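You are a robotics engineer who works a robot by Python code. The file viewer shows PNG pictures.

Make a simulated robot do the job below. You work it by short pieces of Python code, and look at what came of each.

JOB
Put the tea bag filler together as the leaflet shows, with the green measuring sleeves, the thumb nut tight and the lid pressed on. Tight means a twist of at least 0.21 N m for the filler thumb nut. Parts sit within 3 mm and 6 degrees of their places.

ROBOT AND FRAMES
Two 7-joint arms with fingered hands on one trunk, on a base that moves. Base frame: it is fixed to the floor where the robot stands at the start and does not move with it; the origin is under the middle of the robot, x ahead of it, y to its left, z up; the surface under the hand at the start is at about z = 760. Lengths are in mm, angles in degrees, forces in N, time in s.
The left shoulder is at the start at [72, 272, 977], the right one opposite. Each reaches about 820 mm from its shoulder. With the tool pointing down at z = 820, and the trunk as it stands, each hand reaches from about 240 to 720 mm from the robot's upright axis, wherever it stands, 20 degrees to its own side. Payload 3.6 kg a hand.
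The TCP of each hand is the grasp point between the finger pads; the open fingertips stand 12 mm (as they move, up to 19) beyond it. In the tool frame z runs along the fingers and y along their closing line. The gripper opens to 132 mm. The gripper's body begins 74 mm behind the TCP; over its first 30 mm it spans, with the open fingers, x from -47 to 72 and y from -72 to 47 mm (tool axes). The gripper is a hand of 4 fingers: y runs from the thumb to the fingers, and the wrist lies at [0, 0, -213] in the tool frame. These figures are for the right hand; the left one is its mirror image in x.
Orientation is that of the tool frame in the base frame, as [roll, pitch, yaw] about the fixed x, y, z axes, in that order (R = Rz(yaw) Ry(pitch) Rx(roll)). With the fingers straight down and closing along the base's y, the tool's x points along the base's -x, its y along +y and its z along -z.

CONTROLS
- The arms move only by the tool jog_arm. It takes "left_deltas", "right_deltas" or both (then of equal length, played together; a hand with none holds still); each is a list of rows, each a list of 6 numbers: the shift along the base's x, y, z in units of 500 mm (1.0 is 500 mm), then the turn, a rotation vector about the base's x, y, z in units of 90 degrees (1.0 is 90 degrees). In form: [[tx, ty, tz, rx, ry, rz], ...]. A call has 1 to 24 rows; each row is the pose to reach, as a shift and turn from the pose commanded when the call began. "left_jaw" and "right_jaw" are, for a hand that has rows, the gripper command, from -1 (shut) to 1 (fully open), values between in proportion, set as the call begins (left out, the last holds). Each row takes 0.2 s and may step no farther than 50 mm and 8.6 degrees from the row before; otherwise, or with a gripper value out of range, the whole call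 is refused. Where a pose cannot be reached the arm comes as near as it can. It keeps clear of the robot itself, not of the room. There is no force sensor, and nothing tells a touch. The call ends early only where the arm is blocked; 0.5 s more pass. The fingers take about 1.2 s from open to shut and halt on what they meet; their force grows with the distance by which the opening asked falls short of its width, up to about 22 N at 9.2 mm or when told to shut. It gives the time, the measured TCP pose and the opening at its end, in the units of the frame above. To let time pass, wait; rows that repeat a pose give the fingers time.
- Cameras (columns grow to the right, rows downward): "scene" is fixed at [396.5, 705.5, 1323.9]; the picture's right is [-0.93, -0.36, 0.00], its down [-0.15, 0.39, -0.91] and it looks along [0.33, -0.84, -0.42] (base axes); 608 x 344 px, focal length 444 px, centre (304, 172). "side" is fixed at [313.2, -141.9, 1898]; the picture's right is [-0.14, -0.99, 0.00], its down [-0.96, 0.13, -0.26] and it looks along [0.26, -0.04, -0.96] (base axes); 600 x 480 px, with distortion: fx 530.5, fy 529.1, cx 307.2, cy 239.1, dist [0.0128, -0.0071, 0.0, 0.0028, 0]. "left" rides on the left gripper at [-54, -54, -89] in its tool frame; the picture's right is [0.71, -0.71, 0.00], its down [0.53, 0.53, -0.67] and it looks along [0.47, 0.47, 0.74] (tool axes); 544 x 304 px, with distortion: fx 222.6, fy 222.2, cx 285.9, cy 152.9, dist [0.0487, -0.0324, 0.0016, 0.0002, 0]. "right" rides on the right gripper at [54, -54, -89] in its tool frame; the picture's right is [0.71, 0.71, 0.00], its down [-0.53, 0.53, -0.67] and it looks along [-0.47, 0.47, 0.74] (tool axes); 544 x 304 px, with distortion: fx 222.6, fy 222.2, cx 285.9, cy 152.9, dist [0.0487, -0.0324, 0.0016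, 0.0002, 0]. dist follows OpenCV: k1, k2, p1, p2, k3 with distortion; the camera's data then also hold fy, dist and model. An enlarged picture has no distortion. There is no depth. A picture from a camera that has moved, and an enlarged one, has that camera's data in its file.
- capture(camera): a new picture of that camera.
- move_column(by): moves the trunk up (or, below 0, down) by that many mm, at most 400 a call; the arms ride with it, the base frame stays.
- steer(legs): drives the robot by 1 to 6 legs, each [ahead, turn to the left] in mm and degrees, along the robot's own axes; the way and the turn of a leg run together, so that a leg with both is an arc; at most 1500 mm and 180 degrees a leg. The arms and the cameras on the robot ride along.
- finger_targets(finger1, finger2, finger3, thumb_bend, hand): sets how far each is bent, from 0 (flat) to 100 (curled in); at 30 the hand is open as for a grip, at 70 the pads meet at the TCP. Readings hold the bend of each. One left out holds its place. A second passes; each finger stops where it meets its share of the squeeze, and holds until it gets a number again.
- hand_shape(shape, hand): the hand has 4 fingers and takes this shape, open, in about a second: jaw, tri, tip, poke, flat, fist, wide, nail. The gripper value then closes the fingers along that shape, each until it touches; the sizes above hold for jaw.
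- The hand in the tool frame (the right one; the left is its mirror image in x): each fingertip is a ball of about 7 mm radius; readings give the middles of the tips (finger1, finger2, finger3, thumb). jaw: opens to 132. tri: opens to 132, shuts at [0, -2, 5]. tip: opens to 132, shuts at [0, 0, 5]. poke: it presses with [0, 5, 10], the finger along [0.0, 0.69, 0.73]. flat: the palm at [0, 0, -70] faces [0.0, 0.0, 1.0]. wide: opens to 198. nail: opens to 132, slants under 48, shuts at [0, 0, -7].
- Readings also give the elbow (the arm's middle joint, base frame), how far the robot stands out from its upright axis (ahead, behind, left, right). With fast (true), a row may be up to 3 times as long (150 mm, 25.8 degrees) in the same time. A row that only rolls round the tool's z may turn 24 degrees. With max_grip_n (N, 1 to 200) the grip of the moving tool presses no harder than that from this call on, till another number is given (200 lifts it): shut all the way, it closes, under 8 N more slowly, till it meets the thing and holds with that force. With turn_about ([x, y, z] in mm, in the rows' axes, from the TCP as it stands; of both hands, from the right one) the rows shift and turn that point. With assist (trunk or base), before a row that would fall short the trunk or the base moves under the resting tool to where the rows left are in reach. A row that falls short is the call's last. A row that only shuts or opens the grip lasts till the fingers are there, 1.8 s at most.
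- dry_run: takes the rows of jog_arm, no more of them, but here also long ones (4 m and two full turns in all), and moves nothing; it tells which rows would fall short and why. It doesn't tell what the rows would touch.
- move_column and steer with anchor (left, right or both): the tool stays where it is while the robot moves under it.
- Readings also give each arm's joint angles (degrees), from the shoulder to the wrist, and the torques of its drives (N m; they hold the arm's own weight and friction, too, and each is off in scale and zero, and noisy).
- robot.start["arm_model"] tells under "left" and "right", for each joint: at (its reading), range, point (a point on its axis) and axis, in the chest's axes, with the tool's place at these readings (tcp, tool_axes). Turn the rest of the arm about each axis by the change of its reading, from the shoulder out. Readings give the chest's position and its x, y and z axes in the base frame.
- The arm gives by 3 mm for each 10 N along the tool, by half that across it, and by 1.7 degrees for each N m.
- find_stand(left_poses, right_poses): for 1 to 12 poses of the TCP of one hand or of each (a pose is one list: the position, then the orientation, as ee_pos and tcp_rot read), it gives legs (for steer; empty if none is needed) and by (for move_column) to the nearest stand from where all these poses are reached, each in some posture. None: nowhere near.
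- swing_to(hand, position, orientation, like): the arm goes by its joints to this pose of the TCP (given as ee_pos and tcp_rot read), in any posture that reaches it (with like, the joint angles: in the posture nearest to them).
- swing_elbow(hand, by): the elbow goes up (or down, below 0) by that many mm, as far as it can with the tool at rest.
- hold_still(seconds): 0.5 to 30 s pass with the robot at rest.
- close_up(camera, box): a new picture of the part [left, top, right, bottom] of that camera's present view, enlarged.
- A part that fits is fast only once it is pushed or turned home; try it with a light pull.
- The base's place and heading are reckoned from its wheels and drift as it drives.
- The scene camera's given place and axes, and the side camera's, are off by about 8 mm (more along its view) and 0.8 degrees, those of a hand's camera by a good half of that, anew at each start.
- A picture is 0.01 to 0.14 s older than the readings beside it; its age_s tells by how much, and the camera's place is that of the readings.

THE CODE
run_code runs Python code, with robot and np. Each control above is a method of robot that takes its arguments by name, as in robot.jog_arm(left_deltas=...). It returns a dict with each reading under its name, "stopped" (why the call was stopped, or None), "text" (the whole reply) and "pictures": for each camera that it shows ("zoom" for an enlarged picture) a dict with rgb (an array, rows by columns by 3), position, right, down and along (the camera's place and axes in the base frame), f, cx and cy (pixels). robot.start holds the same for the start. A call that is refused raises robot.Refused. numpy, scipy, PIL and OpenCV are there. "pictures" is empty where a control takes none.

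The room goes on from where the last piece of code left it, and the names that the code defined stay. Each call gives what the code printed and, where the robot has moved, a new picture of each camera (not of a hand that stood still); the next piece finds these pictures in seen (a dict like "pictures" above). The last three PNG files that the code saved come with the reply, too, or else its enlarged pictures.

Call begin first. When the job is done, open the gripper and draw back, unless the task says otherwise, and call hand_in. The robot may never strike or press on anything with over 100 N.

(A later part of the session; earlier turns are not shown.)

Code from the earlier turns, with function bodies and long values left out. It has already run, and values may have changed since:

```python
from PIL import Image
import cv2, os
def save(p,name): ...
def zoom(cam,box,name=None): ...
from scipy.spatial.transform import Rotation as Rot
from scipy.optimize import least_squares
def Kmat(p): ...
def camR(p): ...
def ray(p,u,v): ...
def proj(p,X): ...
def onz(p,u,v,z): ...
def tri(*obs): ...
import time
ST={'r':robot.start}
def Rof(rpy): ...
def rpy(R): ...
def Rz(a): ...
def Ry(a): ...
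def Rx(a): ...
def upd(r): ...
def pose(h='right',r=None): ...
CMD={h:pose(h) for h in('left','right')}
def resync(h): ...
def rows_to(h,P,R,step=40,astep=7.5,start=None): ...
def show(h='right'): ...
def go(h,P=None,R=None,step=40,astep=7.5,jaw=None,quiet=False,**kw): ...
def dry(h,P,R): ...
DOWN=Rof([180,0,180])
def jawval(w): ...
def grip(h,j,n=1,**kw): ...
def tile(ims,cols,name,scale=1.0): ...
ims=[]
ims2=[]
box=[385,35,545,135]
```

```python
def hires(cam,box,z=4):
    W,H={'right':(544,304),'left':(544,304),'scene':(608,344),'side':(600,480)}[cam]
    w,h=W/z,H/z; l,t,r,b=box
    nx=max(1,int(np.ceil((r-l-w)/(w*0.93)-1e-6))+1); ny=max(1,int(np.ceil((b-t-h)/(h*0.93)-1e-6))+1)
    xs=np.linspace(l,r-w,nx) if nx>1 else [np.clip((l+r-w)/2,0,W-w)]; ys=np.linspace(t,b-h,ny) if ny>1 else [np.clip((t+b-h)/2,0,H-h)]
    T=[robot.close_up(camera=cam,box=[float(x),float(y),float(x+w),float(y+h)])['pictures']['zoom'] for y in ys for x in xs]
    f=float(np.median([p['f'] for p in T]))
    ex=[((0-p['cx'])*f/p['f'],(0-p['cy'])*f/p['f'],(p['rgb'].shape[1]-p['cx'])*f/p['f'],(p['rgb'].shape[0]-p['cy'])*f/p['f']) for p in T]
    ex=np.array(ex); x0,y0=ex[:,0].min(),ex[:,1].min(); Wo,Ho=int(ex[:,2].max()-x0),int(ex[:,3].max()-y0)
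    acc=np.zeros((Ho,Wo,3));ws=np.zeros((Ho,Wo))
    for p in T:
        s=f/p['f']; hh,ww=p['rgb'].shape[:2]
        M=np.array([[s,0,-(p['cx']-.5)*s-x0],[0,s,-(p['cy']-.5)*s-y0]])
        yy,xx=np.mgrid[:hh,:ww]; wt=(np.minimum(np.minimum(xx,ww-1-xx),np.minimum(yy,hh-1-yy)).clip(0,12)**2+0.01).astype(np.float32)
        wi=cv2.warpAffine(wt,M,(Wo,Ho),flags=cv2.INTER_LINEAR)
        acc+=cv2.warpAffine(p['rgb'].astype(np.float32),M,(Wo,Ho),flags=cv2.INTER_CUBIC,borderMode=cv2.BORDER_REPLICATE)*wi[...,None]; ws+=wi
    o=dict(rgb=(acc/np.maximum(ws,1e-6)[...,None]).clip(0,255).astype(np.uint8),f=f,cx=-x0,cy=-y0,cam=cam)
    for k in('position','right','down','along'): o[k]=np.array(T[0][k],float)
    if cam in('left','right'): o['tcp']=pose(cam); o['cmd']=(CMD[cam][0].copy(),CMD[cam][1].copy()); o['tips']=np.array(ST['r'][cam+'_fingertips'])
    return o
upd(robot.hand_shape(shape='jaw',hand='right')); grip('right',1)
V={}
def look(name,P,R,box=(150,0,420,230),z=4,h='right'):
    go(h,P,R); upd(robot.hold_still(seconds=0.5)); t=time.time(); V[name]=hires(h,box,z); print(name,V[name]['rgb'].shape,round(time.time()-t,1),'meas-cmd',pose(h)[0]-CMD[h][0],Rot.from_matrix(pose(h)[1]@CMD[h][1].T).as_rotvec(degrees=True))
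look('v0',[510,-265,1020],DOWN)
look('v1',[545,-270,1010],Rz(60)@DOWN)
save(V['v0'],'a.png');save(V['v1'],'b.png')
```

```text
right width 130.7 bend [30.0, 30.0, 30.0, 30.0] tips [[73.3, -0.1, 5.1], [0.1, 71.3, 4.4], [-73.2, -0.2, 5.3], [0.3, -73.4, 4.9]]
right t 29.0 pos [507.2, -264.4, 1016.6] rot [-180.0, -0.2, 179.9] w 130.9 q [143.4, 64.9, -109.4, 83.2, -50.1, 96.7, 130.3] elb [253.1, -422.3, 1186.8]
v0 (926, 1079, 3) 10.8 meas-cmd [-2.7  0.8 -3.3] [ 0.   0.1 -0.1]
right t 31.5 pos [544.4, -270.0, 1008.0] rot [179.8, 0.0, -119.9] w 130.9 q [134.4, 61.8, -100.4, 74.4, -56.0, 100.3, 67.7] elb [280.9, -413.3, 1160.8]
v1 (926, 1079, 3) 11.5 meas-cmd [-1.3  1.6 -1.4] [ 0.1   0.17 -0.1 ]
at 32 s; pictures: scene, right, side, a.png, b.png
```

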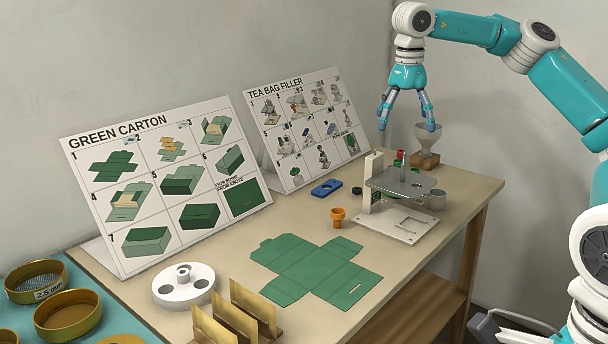

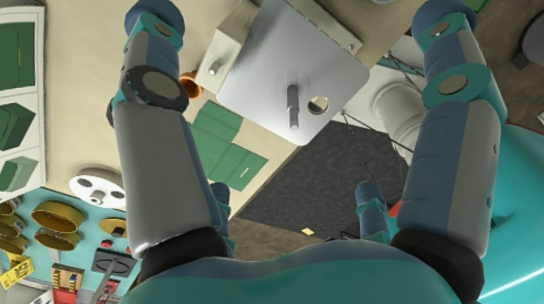

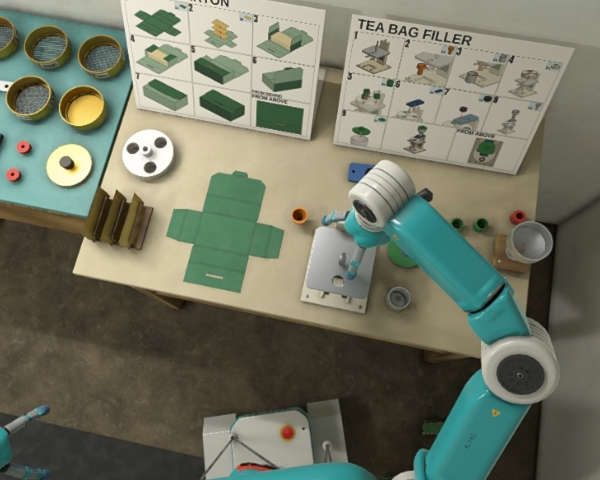

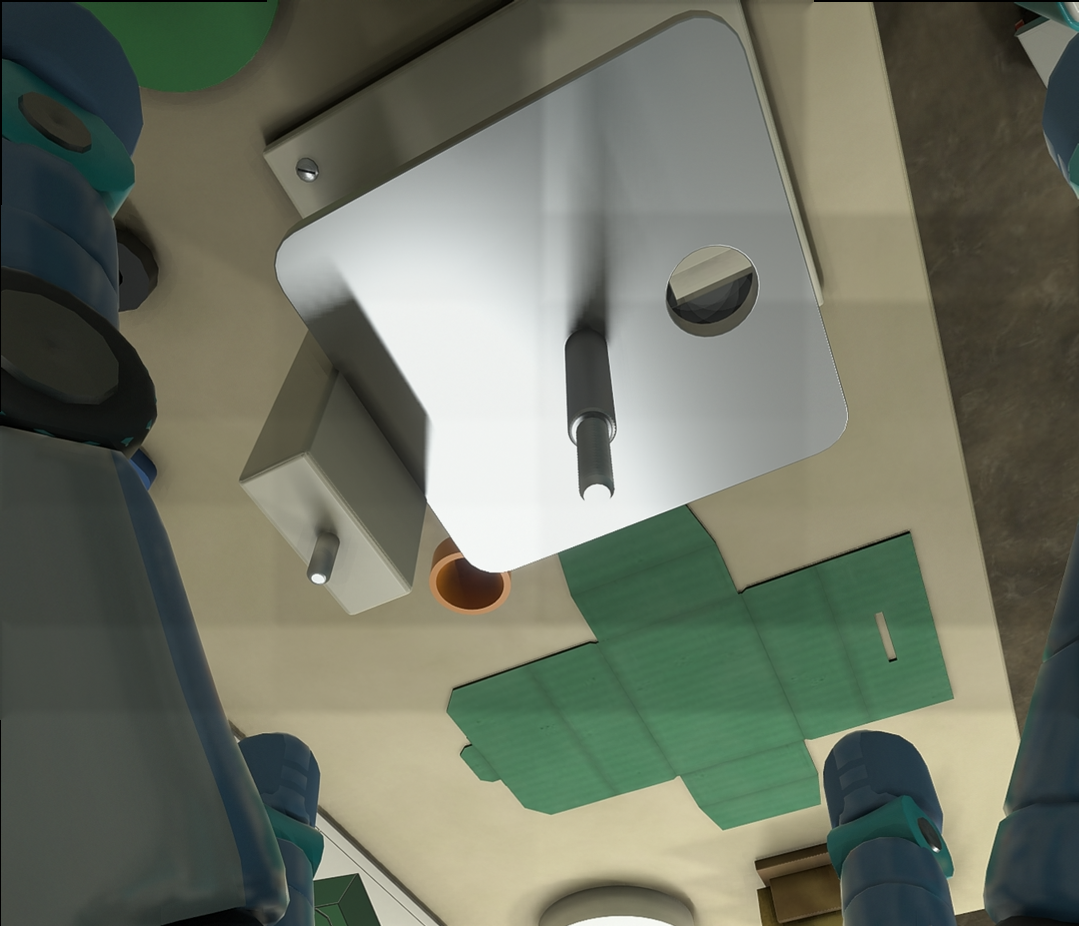

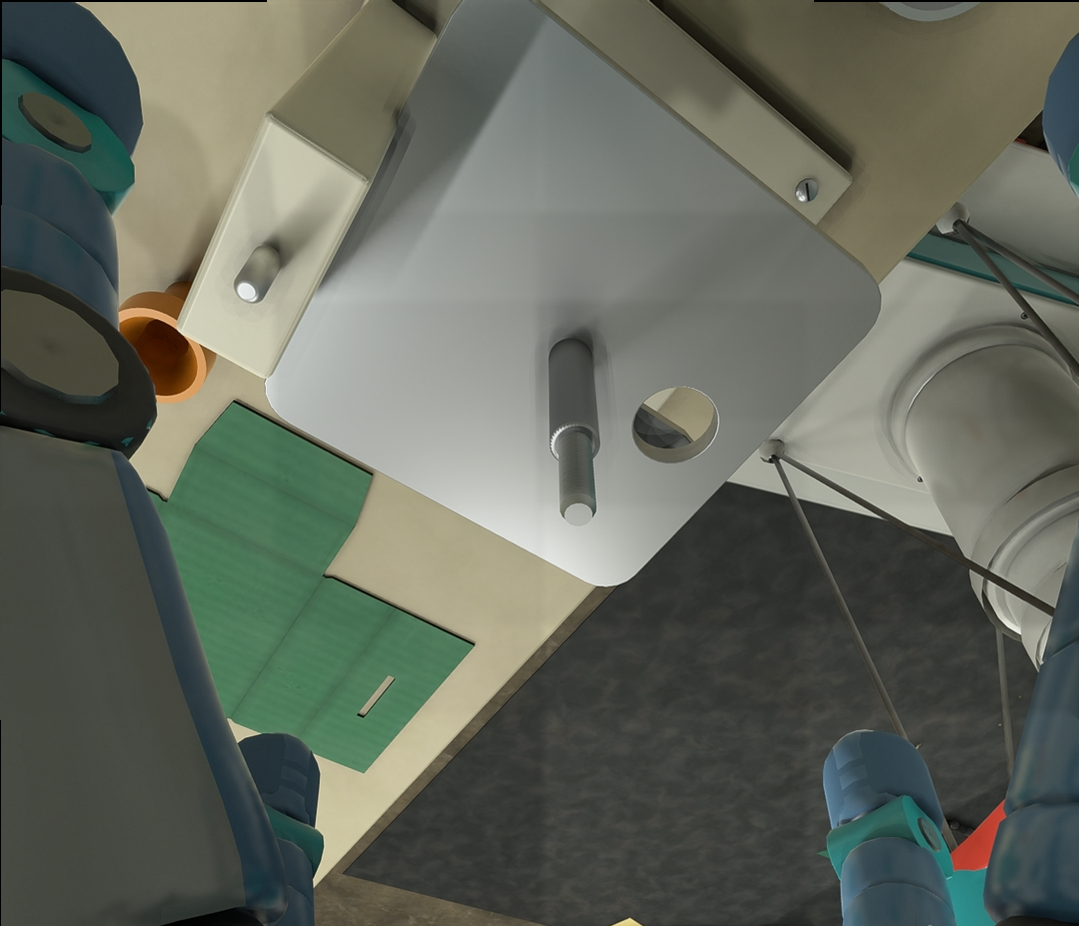

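```python
look('v2',[575,-230,1030],Rz(120)@DOWN)
look('v3',[560,-200,1030],Rz(180)@DOWN)
look('v4',[510,-180,1030],Rz(240)@DOWN)
save(V['v2'],'a.png');save(V['v3'],'b.png');save(V['v4'],'c.png')
```

```text
right t 34.1 pos [572.4, -230.6, 1028.8] rot [-179.9, 0.2, -60.0] w 130.9 q [129.9, 51.4, -90.2, 59.6, -61.3, 107.0, 7.3] elb [314.4, -365.2, 1150.2]
v2 (926, 1079, 3) 10.1 meas-cmd [-3.1  1.5 -0.7] [0.17 0.1  0.1 ]
right t 36.9 pos [558.8, -199.1, 1027.4] rot [180.0, 0.2, 0.0] w 130.9 q [128.5, 49.7, -84.3, 62.9, -62.9, 108.4, -46.2] elb [323.0, -360.7, 1147.9]
v3 (926, 1079, 3) 10.3 meas-cmd [-1.2  0.8 -2.5] [ 0.   0.2 -0.1]
right t 39.5 pos [508.8, -180.3, 1028.2] rot [-179.8, -0.1, 60.2] w 130.9 q [130.8, 54.5, -83.2, 77.7, -58.2, 105.8, -95.6] elb [307.2, -381.2, 1157.2]
v4 (926, 1079, 3) 10.2 meas-cmd [-1.2 -0.5 -1.8] [0.24 0.21 0.1 ]
at 40 s; pictures: scene, right, side, a.png, b.png, c.png
```

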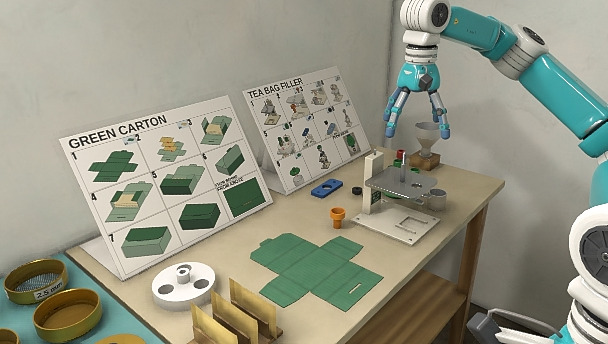

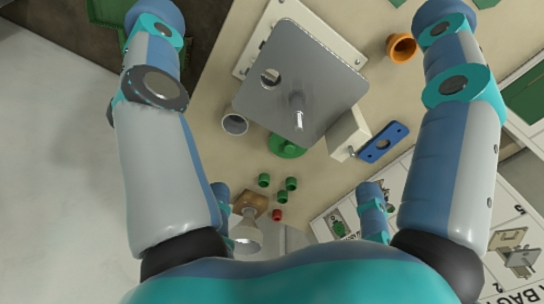

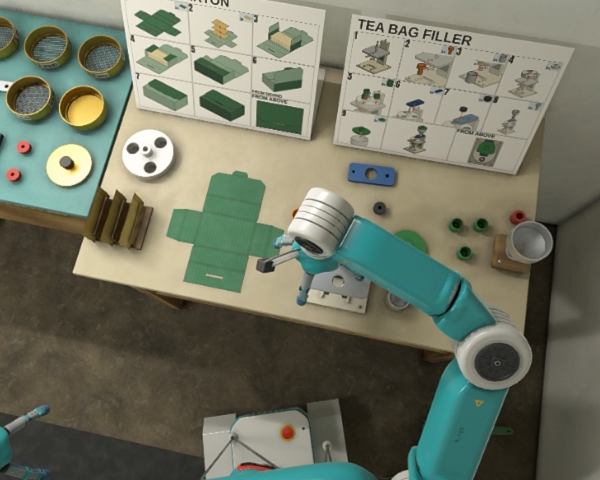

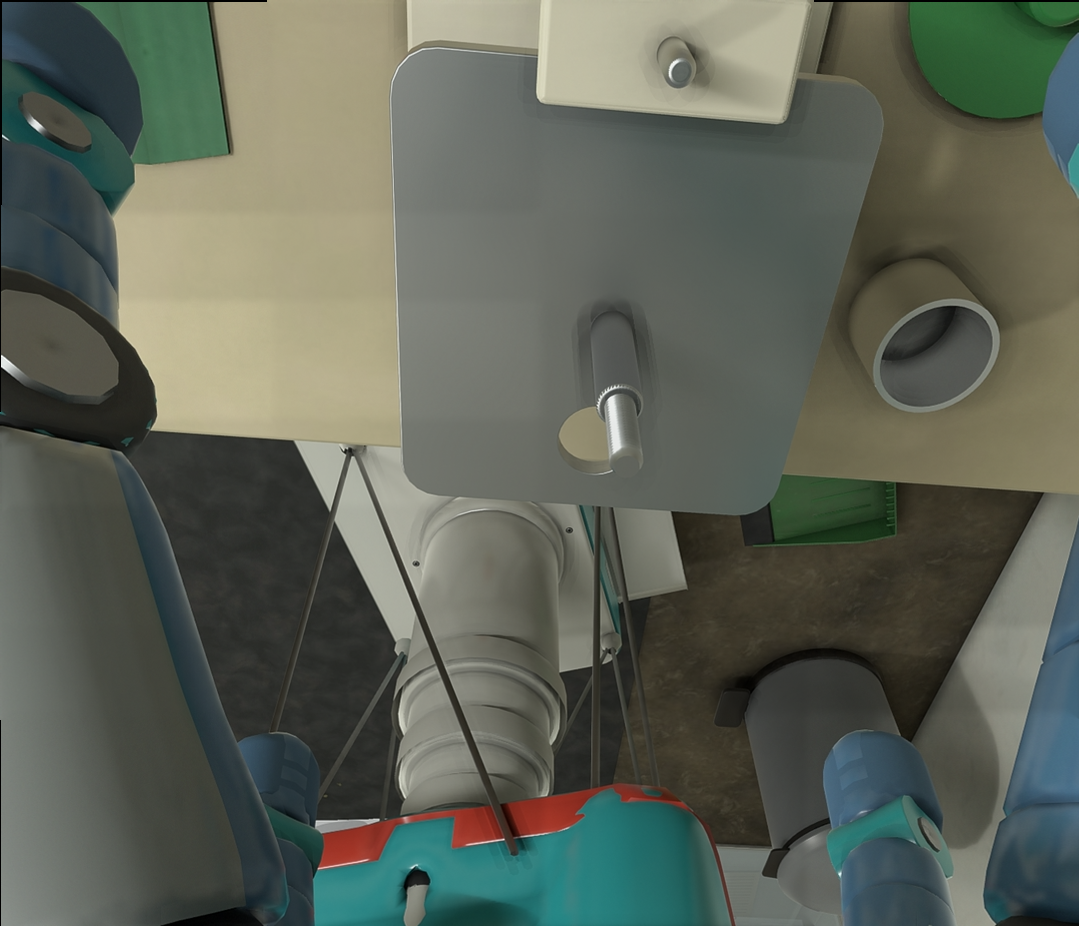

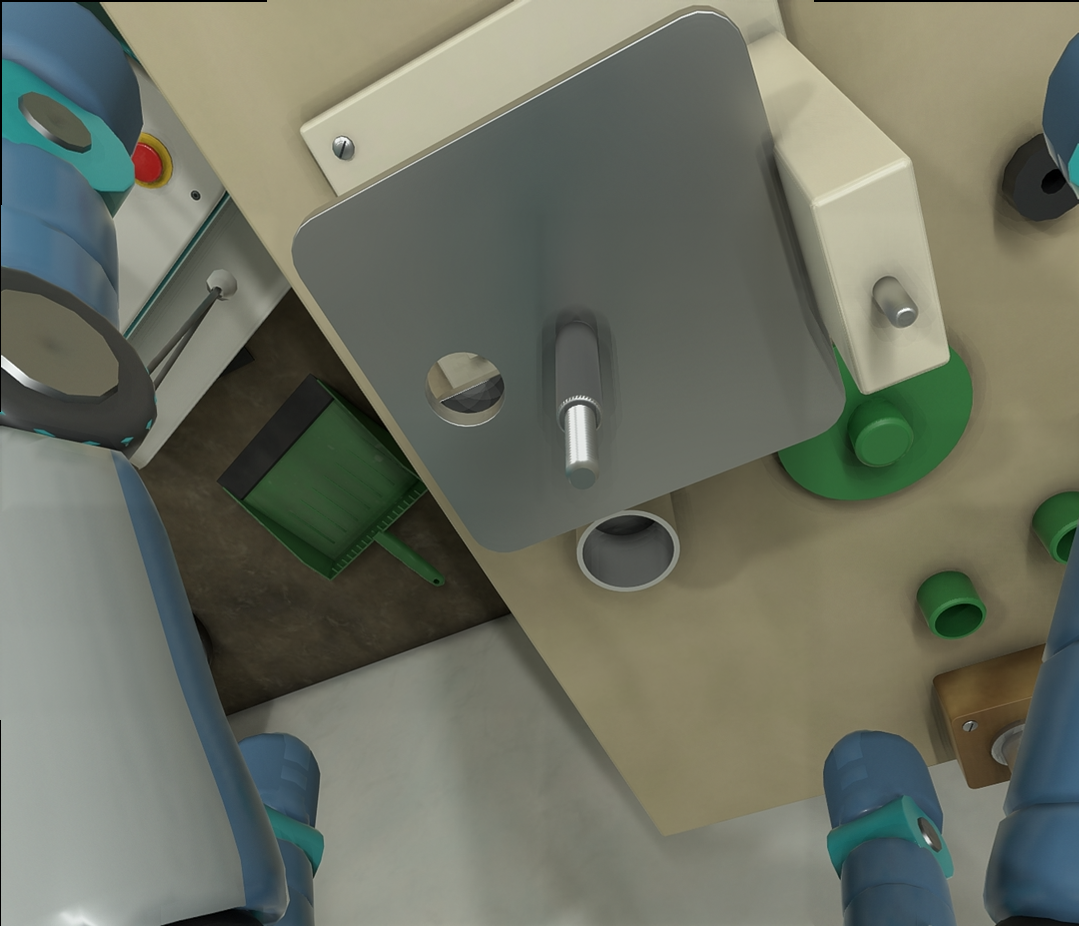

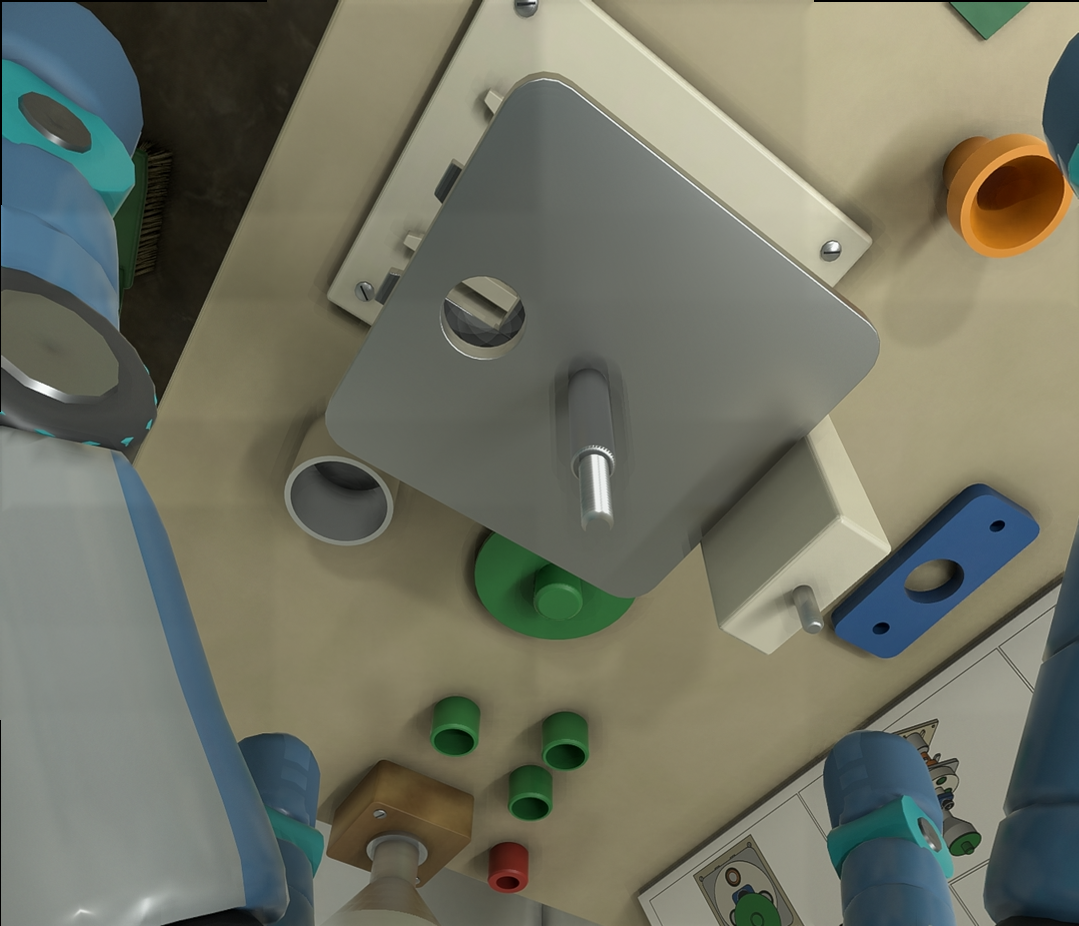

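```python
YAW=-19.6
def UV(P): return Rz(-YAW)@np.array(P,float)
def XY(u,v,z): return Rz(YAW)@np.array([u,v,z],float)
def RT(a,t=0,yaw=None): return Rz(YAW if yaw is None else yaw)@Ry(-t)@Rz(a)@DOWN
print('wall',UV(onz(V['v3'],225,715,0)),UV(onz(V['v3'],510,612,0)),UV(onz(V['v2'],1037,493,0)),UV(onz(V['v2'],912,735,0)))
print('hole',UV([492,-229,871]))
look('v5',XY(490,-50,1020),RT(315))
save(V['v5'],'a.png')
print(dry('right',XY(400,-50,1000),RT(315,25)))
print(dry('right',XY(385,-50,880),RT(315,28)))
```

```text
wall [-454.54 -810.26    0.  ] [ 140.71 -807.05    0.  ] [  -6.34 -805.62    0.  ] [-556.77 -814.86    0.  ]
hole [540.31 -50.69 871.  ]
right t 42.1 pos [443.5, -211.7, 1018.1] rot [-179.8, 0.1, 115.3] w 130.9 q [124.7, 65.6, -71.8, 97.6, -57.4, 107.9, -139.4] elb [287.1, -443.0, 1133.6]
v5 (926, 1079, 3) 11.3 meas-cmd [-1.14 -0.73 -2.4 ] [-0.13  0.05 -0.3 ]
every row is in reach
right fingertips at the last pose, as now bent (base frame): [[334.0, -117.0, 972.0], [421.0, -149.0, 1015.0], [387.0, -246.0, 1015.0], [299.0, -215.0, 972.0]]
every row is in reach
right fingertips at the last pose, as now bent (base frame): [[321.0, -113.0, 849.0], [406.0, -144.0, 897.0], [372.0, -241.0, 898.0], [286.0, -210.0, 849.0]]
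at 43 s; pictures: scene, right, side, a.png
```

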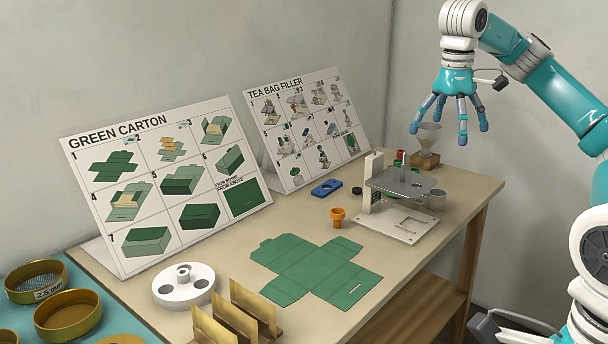

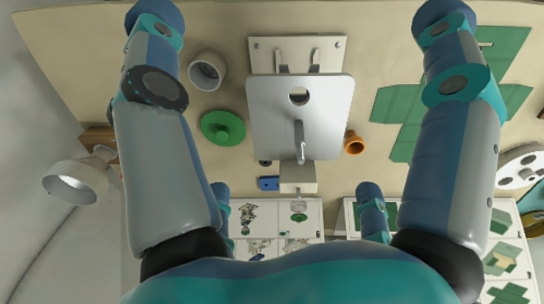

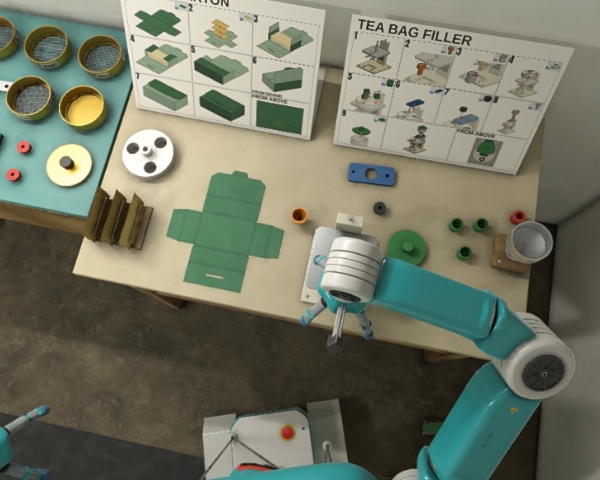

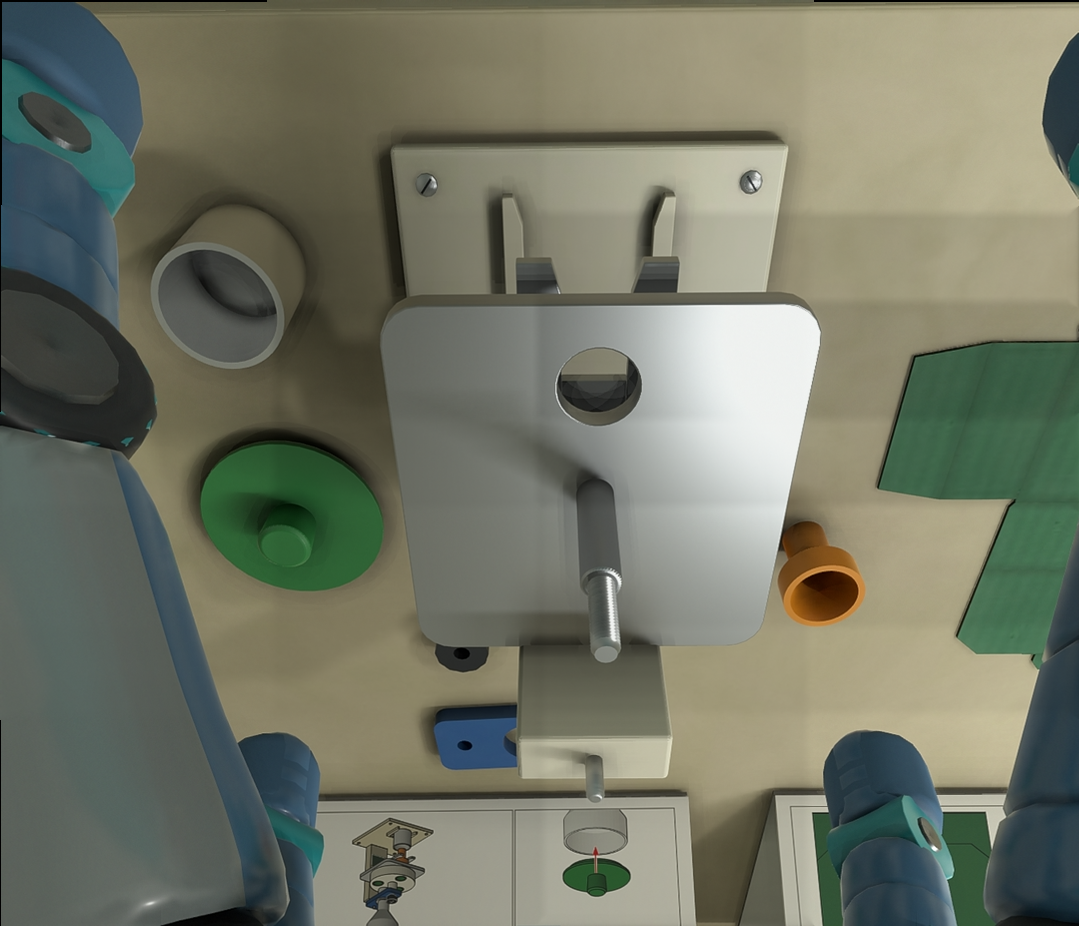

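```python
go('right',XY(400,-50,1000),RT(315,25))
look('v6',XY(400,-50,870),RT(315,28))
look('v7',XY(420,-150,880),RT(315,20,YAW+35))
save(V['v6'],'a.png');save(V['v7'],'b.png')
```

```text
right t 43.8 pos [359.1, -181.8, 998.1] rot [161.9, 17.4, 112.5] w 130.9 q [135.0, 65.9, -69.5, 129.3, -64.7, 101.4, -111.8] elb [260.8, -430.6, 1172.1]
right t 45.8 pos [357.6, -180.2, 869.2] rot [159.5, 19.5, 111.8] w 130.9 q [121.9, 59.2, -76.4, 145.8, -84.3, 94.7, -93.5] elb [313.8, -410.4, 1123.1]
v6 (926, 1079, 3) 9.8 meas-cmd [-2.15  1.08 -0.9 ] [-0.14  0.05 -0.08]
right t 47.1 pos [358.2, -181.3, 869.1] rot [159.5, 19.5, 112.3] w 130.9 q [114.8, 57.8, -68.0, 145.8, -84.6, 101.4, -93.6] elb [328.3, -412.2, 1093.3]
v7 (926, 1079, 3) 11.2 meas-cmd [ 12.55 101.1  -10.9 ] [ -0.49  -8.04 -34.64]
at 48 s; pictures: scene, right, side, a.png, b.png
```

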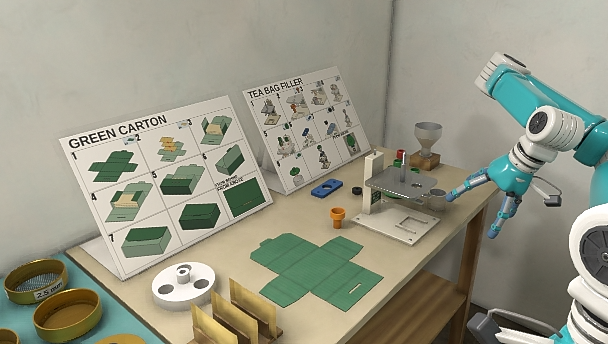

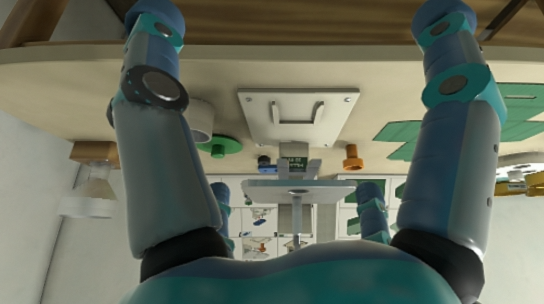

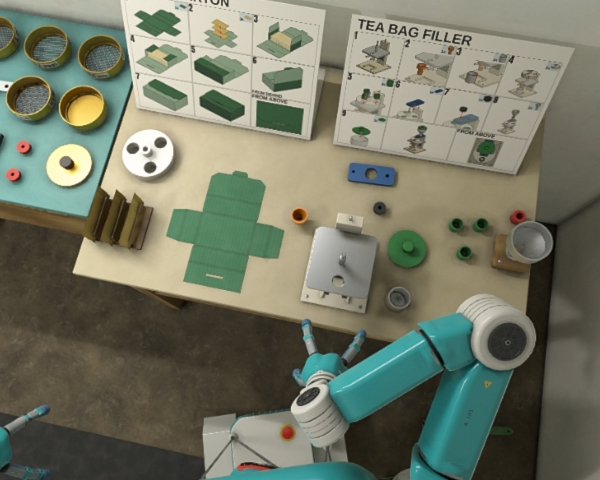

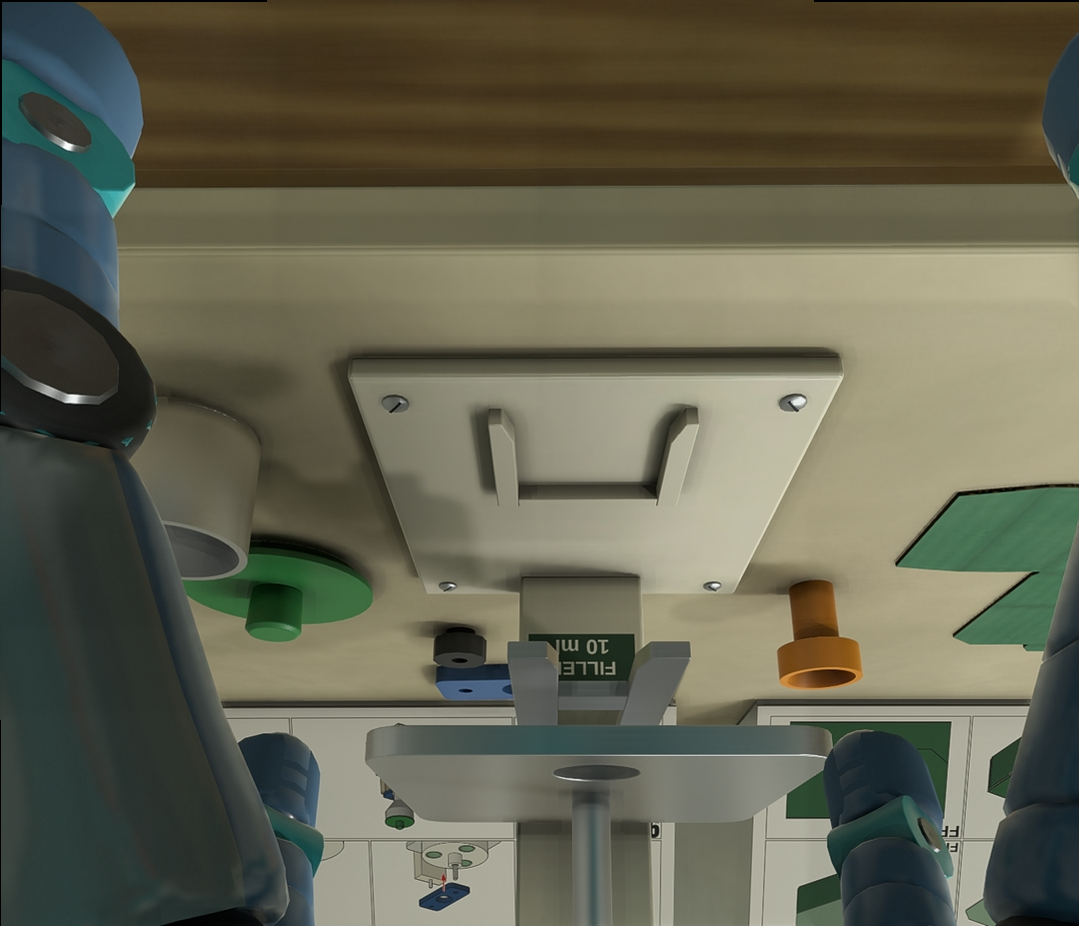

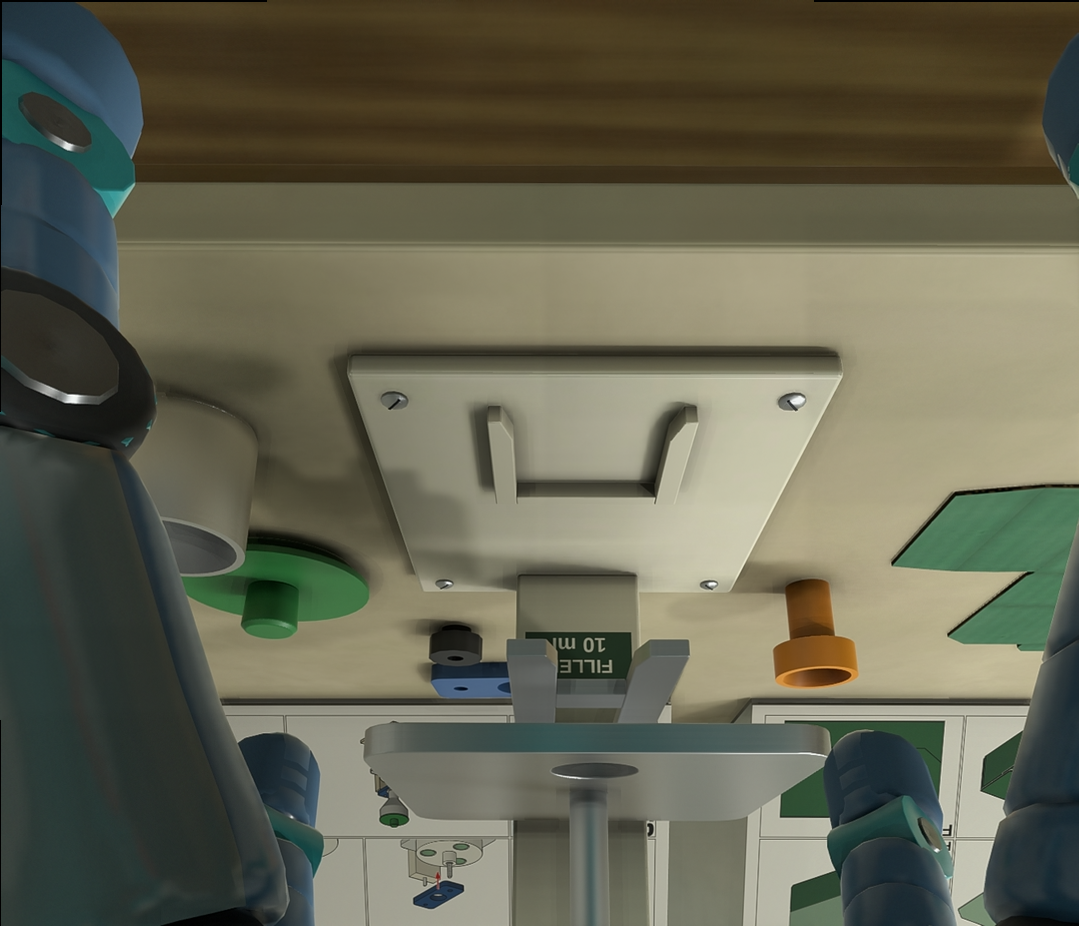

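```python
print(ST['r']['text'][:300])
resync('right')
def go(h,P=None,R=None,step=40,astep=7.5,jaw=None,quiet=False,**kw):
    P=CMD[h][0] if P is None else np.array(P,float); R=CMD[h][1] if R is None else R
    while True:
        rows=rows_to(h,P,R,step,astep); part=rows[:24]
        a={h+'_deltas':[[float(x) for x in q] for q in part]}
        if jaw is not None: a[h+'_jaw']=float(jaw)
        r=upd(robot.jog_arm(**a,**kw))
        l=np.array(part[-1]); CMD[h]=(CMD[h][0]+l[:3]*500,Rot.from_rotvec(l[3:]*90,degrees=True).as_matrix()@CMD[h][1])
        head=r['text'].split('\nt: ')[0] if not r['text'].startswith('t: ') else ''
        e=pose(h)[0]-CMD[h][0]; ea=np.linalg.norm(Rot.from_matrix(pose(h)[1]@CMD[h][1].T).as_rotvec(degrees=True))
        if r.get('stopped') or np.linalg.norm(e)>8 or ea>3:
            print(r['text'][:500]); show(h); resync(h); raise RuntimeError('move fell short %s %.1f'%(e,ea))
        if head and not quiet: print(head[:300])
        if len(rows)<=24: break
    if not quiet:
        r=ST['r']; print(h,'t',r['t'],'uvz',UV(pose(h)[0]),'err',UV(e),'aerr %.2f'%ea,'w',r[h+'_width'],'q',r[h+'_joint angles'])
    return r
V['side']=hires('side',(280,150,560,320),4)
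V['scene']=hires('scene',(300,115,460,255),6)
save(V['side'],'a.png');save(V['scene'],'b.png')
```

```text
t: 47.6
left_ee_pos: [276.2, 379.2, 930.6]
left_tcp_rot: [-179.8, 0.3, -135.0]
left_width: 131.7
left_shape: jaw
left_bend: [30.0, 30.0, 30.0, 30.0]
left_fingertips: [[-72.9, -0.1, 5.6], [0.0, 74.0, 5.0], [72.9, -0.3, 5.0], [-0.1, -72.3, 4.6]]
left_joint angles: [123.5, 119.9, -77.6, 137.4, -53.2, 1
at 48 s; pictures: a.png, b.png
```

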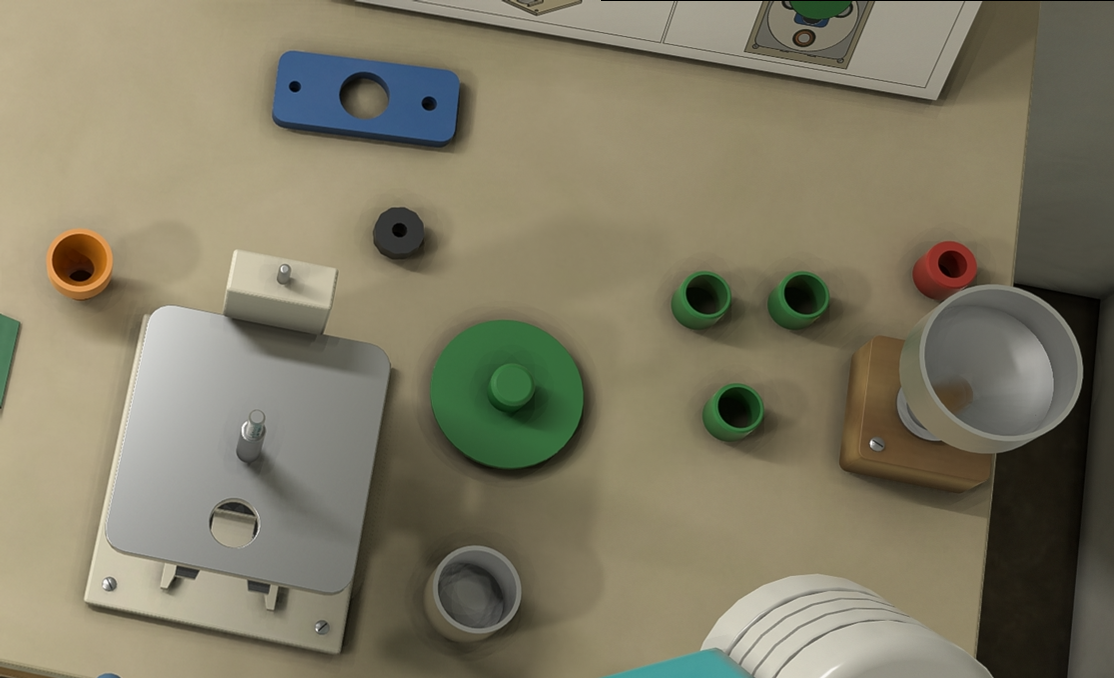

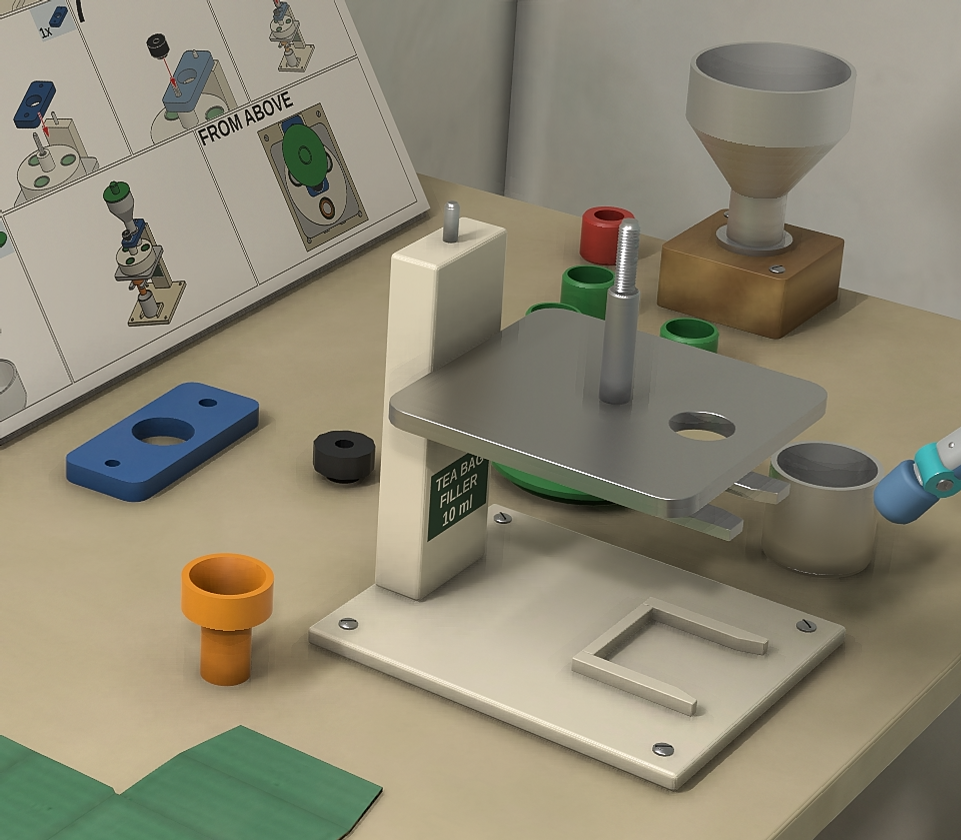

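```python
OBS={
'v0':dict(sp=(597,493),pin=(318,578),hole=(713,291),BR=(307,170),spout=(470,579),c1=(910,531),c2=(953,699)),
'v1':dict(sp=(578,514),pin=(246,291),hole=(675,424),FR=(806,190),c1=(475,644),c2=(364,772),c6=(373,473)),
'v2':dict(sp=(625,459),pin=(680,73),cup=(936,355),c1=(231,154)),
'v3':dict(sp=(582,476),pin=(905,317),hole=(465,389),FL=(343,147),cup=(628,550),knob=(883,440),g3=(959,620),ss=(970,727),nut=(1052,181)),
'v4':dict(sp=(597,524),pin=(815,627),hole=(483,318),FL=(525,4),FR=(364,291),BL=(831,250),cup=(339,500),knob=(558,602),g3=(454,739),g1=(565,754),g2=(530,806),red=(508,881),b1=(997,526),b2=(881,628),bc=(934,581),ss=(380,815),c6=(985,39)),
'v5':dict(sp=(606,654),pin=(596,797),hole=(598,386),FR=(427,185),FL=(751,182),cup=(218,305),knob=(285,545),spout=(824,595),nut=(461,654),b2=(465,745),c6=(878,488)),
'v6':dict(FR=(395,404),FL=(793,403),BR=(448,586),BL=(712,586),hole=(597,773),nut=(459,660),spout=(821,677),b2=(465,690),c6=(896,566)),
'side':dict(sp=(257,417),pin=(285,269),hole=(234,523),FL=(109,583),FR=(321,627),cup=(477,589),knob=(511,383),spout=(79,261),nut=(399,230),b1=(294,87),b2=(429,103),bc=(364,95),g1=(705,296),g2=(803,296),g3=(739,408),red=(953,264),ss=(877,443),hop=(1000,366),c6=(20,321)),
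'scene':dict(sp=(630,222),pin=(453,204),hole=(702,425),FL=(662,748),FR=(806,624),BL=(348,623),BR=(502,517),cup=(825,465),spout=(227,574),nut=(344,443),b1=(112,463),b2=(207,402),bc=(163,431),g2=(588,276),g3=(689,329),red=(608,215),ss=(777,269),hop=(772,69),c6=(383,789)),
}
def rv(x): return Rot.from_rotvec(x,degrees=True).as_matrix()
MOUNT0={'right':(np.array([54,-54,-89.]),None),'left':(np.array([-54,-54,-89.]),None)}
def mount_est(names):
    ts=[];Rs=[]
    for n in names:
        p=V[n];P,R=p['tcp'];ts.append(R.T@(p['position']-P));Rs.append(R.T@camR(p))
    return np.mean(ts,0),Rot.from_matrix(Rs).mean().as_matrix(),np.std(ts,0)
t0,R0m,sd=mount_est(['v%d'%i for i in range(7)]); print(t0,sd,R0m)
def setcam(p,pos,R):
    q=dict(p); q['position']=pos; q['right'],q['down'],q['along']=R.T; return q
def pproj(pos,R,p,X):
    c=(np.atleast_2d(X)-pos)@R; return np.c_[p['f']*c[:,0]/c[:,2]+p['cx'],p['f']*c[:,1]/c[:,2]+p['cy']]
names=sorted({k for o in OBS.values() for k in o}); views=list(OBS)
X0={n:tri(*[(V[v],*OBS[v][n]) for v in views if n in OBS[v]])[0] for n in names}
def camof(v,x,he):
    p=V[v]
    if p['cam'] in('side','scene'): return p['position']+x[:3],rv(x[3:])@camR(p)
    P,R=p['tcp']; P=P+x[:3]; R=rv(x[3:])@R
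    return P+R@(t0+he[:3]),R@rv(he[3:])@R0m
def res(x):
    he=x[:6]; out=[he/np.array([5,5,5,.6,.6,.6])]
    Xs=x[6+6*len(views):].reshape(-1,3)
    for i,v in enumerate(views):
        xv=x[6+6*i:12+6*i]; pos,R=camof(v,xv,he)
        out.append(xv/(np.array([8,8,8,.8,.8,.8]) if v in('side','scene') else np.array([.5,.5,.5,.13,.13,.13])))
        idx=[names.index(n) for n in OBS[v]]
        out.append(((pproj(pos,R,V[v],Xs[idx])-np.array(list(OBS[v].values()))-0.5)/1.0).ravel())
    return np.concatenate(out)
x0=np.r_[np.zeros(6+6*len(views)),np.concatenate([X0[n] for n in names])]
s=least_squares(res,x0,loss='soft_l1',f_scale=1.5); x=s.x
sig=np.sqrt(np.diag(np.linalg.inv(s.jac.T@s.jac)))
print('he',x[:6],sig[:6])
Xs=x[6+6*len(views):].reshape(-1,3); PT=dict(zip(names,Xs))
C={}
for i,v in enumerate(views):
    pos,R=camof(v,x[6+6*i:12+6*i],x[:6]); C[v]=setcam(V[v],pos,R)
    e=pproj(pos,R,V[v],np.array([PT[n] for n in OBS[v]]))-np.array(list(OBS[v].values()))-.5
    print(v,x[6+6*i:12+6*i],{n:round(float(np.linalg.norm(q)),1) for n,q in zip(OBS[v],e)})
for n in names: print(n,UV(PT[n]))
```

```text
[ 53.7  -54.41 -88.68] [0.94 0.56 0.79] [[ 0.71 -0.53 -0.47]
 [ 0.71  0.53  0.47]
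 [ 0.   -0.67  0.74]]
he [-4.95  1.12 -4.14  0.43  0.09  0.41] [0.71 0.72 2.19 0.1  0.1  0.23]
v0 [ 0.58  0.12 -0.33 -0.15 -0.11 -0.07] {'sp': 1.2, 'pin': 0.7, 'hole': 0.7, 'BR': 0.8, 'spout': 3.0, 'c1': 7.2, 'c2': 0.8}
v1 [-0.57  0.17 -0.17 -0.24  0.07 -0.3 ] {'sp': 1.2, 'pin': 1.3, 'hole': 1.1, 'FR': 1.0, 'c1': 2.4, 'c2': 0.8, 'c6': 143.0}
v2 [ 1.67 -0.8   3.2   0.69  0.06  0.18] {'sp': 0.4, 'pin': 0.9, 'cup': 1.1, 'c1': 226.8}
v3 [-0.88  0.1   0.11 -0.08  0.05  0.09] {'sp': 1.1, 'pin': 0.9, 'hole': 0.4, 'FL': 1.0, 'cup': 0.6, 'knob': 1.0, 'g3': 1.2, 'ss': 0.9, 'nut': 1.0}
v4 [-0.14  0.09 -0.26  0.02 -0.05 -0.01] {'sp': 0.9, 'pin': 1.1, 'hole': 0.5, 'FL': 1.7, 'FR': 1.1, 'BL': 0.7, 'cup': 0.5, 'knob': 1.2, 'g3': 1.6, 'g1': 0.3, 'g2': 0.1, 'red': 0.8, 'b1': 0.5, 'b2': 0.3, 'bc': 0.2, 'ss': 1.1, 'c6': 8.5}
v5 [ 0.04  0.19 -0.05  0.08  0.03  0.08] {'sp': 1.4, 'pin': 1.7, 'hole': 0.6, 'FR': 0.6, 'FL': 0.3, 'cup': 0.9, 'knob': 0.2, 'spout': 1.2, 'nut': 1.3, 'b2': 0.6, 'c6': 3.7}
v6 [-0.06 -0.13 -0.06  0.1  -0.03 -0.02] {'FR': 0.3, 'FL': 0.2, 'BR': 0.5, 'BL': 0.7, 'hole': 0.5, 'nut': 0.3, 'spout': 0.8, 'b2': 0.3, 'c6': 1.0}
side [ 4.57  6.11 -2.39  0.2   0.25 -0.01] {'sp': 0.2, 'pin': 0.1, 'hole': 0.2, 'FL': 0.1, 'FR': 0.6, 'cup': 0.8, 'knob': 1.1, 'spout': 1.7, 'nut': 0.2, 'b1': 0.8, 'b2': 0.4, 'bc': 0.1, 'g1': 0.3, 'g2': 0.6, 'g3': 0.2, 'red': 0.5, 'ss': 1.4, 'hop': 0.8, 'c6': 6.4}
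scene [ 6.69 -1.98 -2.16  0.19 -0.57 -0.08] {'sp': 0.0, 'pin': 1.4, 'hole': 0.7, 'FL': 1.2, 'FR': 0.5, 'BL': 0.4, 'BR': 1.1, 'cup': 1.4, 'spout': 3.3, 'nut': 0.5, 'b1': 0.7, 'b2': 0.2, 'bc': 0.1, 'g2': 0.6, 'g3': 0.2, 'red': 0.8, 'ss': 2.3, 'hop': 0.8, 'c6': 146.1}
BL [655.6   17.39 767.29]
BR [656.2  -98.75 767.02]
FL [514.78  17.33 767.66]
FR [514.58 -98.49 767.64]
b1 [815.79 -29.05 767.92]
b2 [ 821.08 -105.92  767.8 ]
bc [818.47 -68.97 767.71]
c1 [498.67 151.95 766.66]
c2 [495.76 288.67 758.71]
c6 [645.86  94.61 762.8 ]
cup [ 545.17 -172.    799.42]
g1 [ 734.34 -272.37  779.99]
g2 [ 745.29 -325.07  780.06]
g3 [ 674.91 -298.68  780.35]
hole [540.72 -40.52 870.67]
hop [ 691.83 -396.59  883.3 ]
knob [ 661.92 -174.92  785.23]
nut [ 740.16 -101.48  774.39]
pin [654.5  -40.34 931.64]
red [ 779.69 -404.16  779.75]
sp [577.62 -40.21 943.58]
spout [679.37  67.28 801.81]
ss [ 666.43 -370.69  791.63]
at 48 s; pictures: none, as the robot has not moved
```

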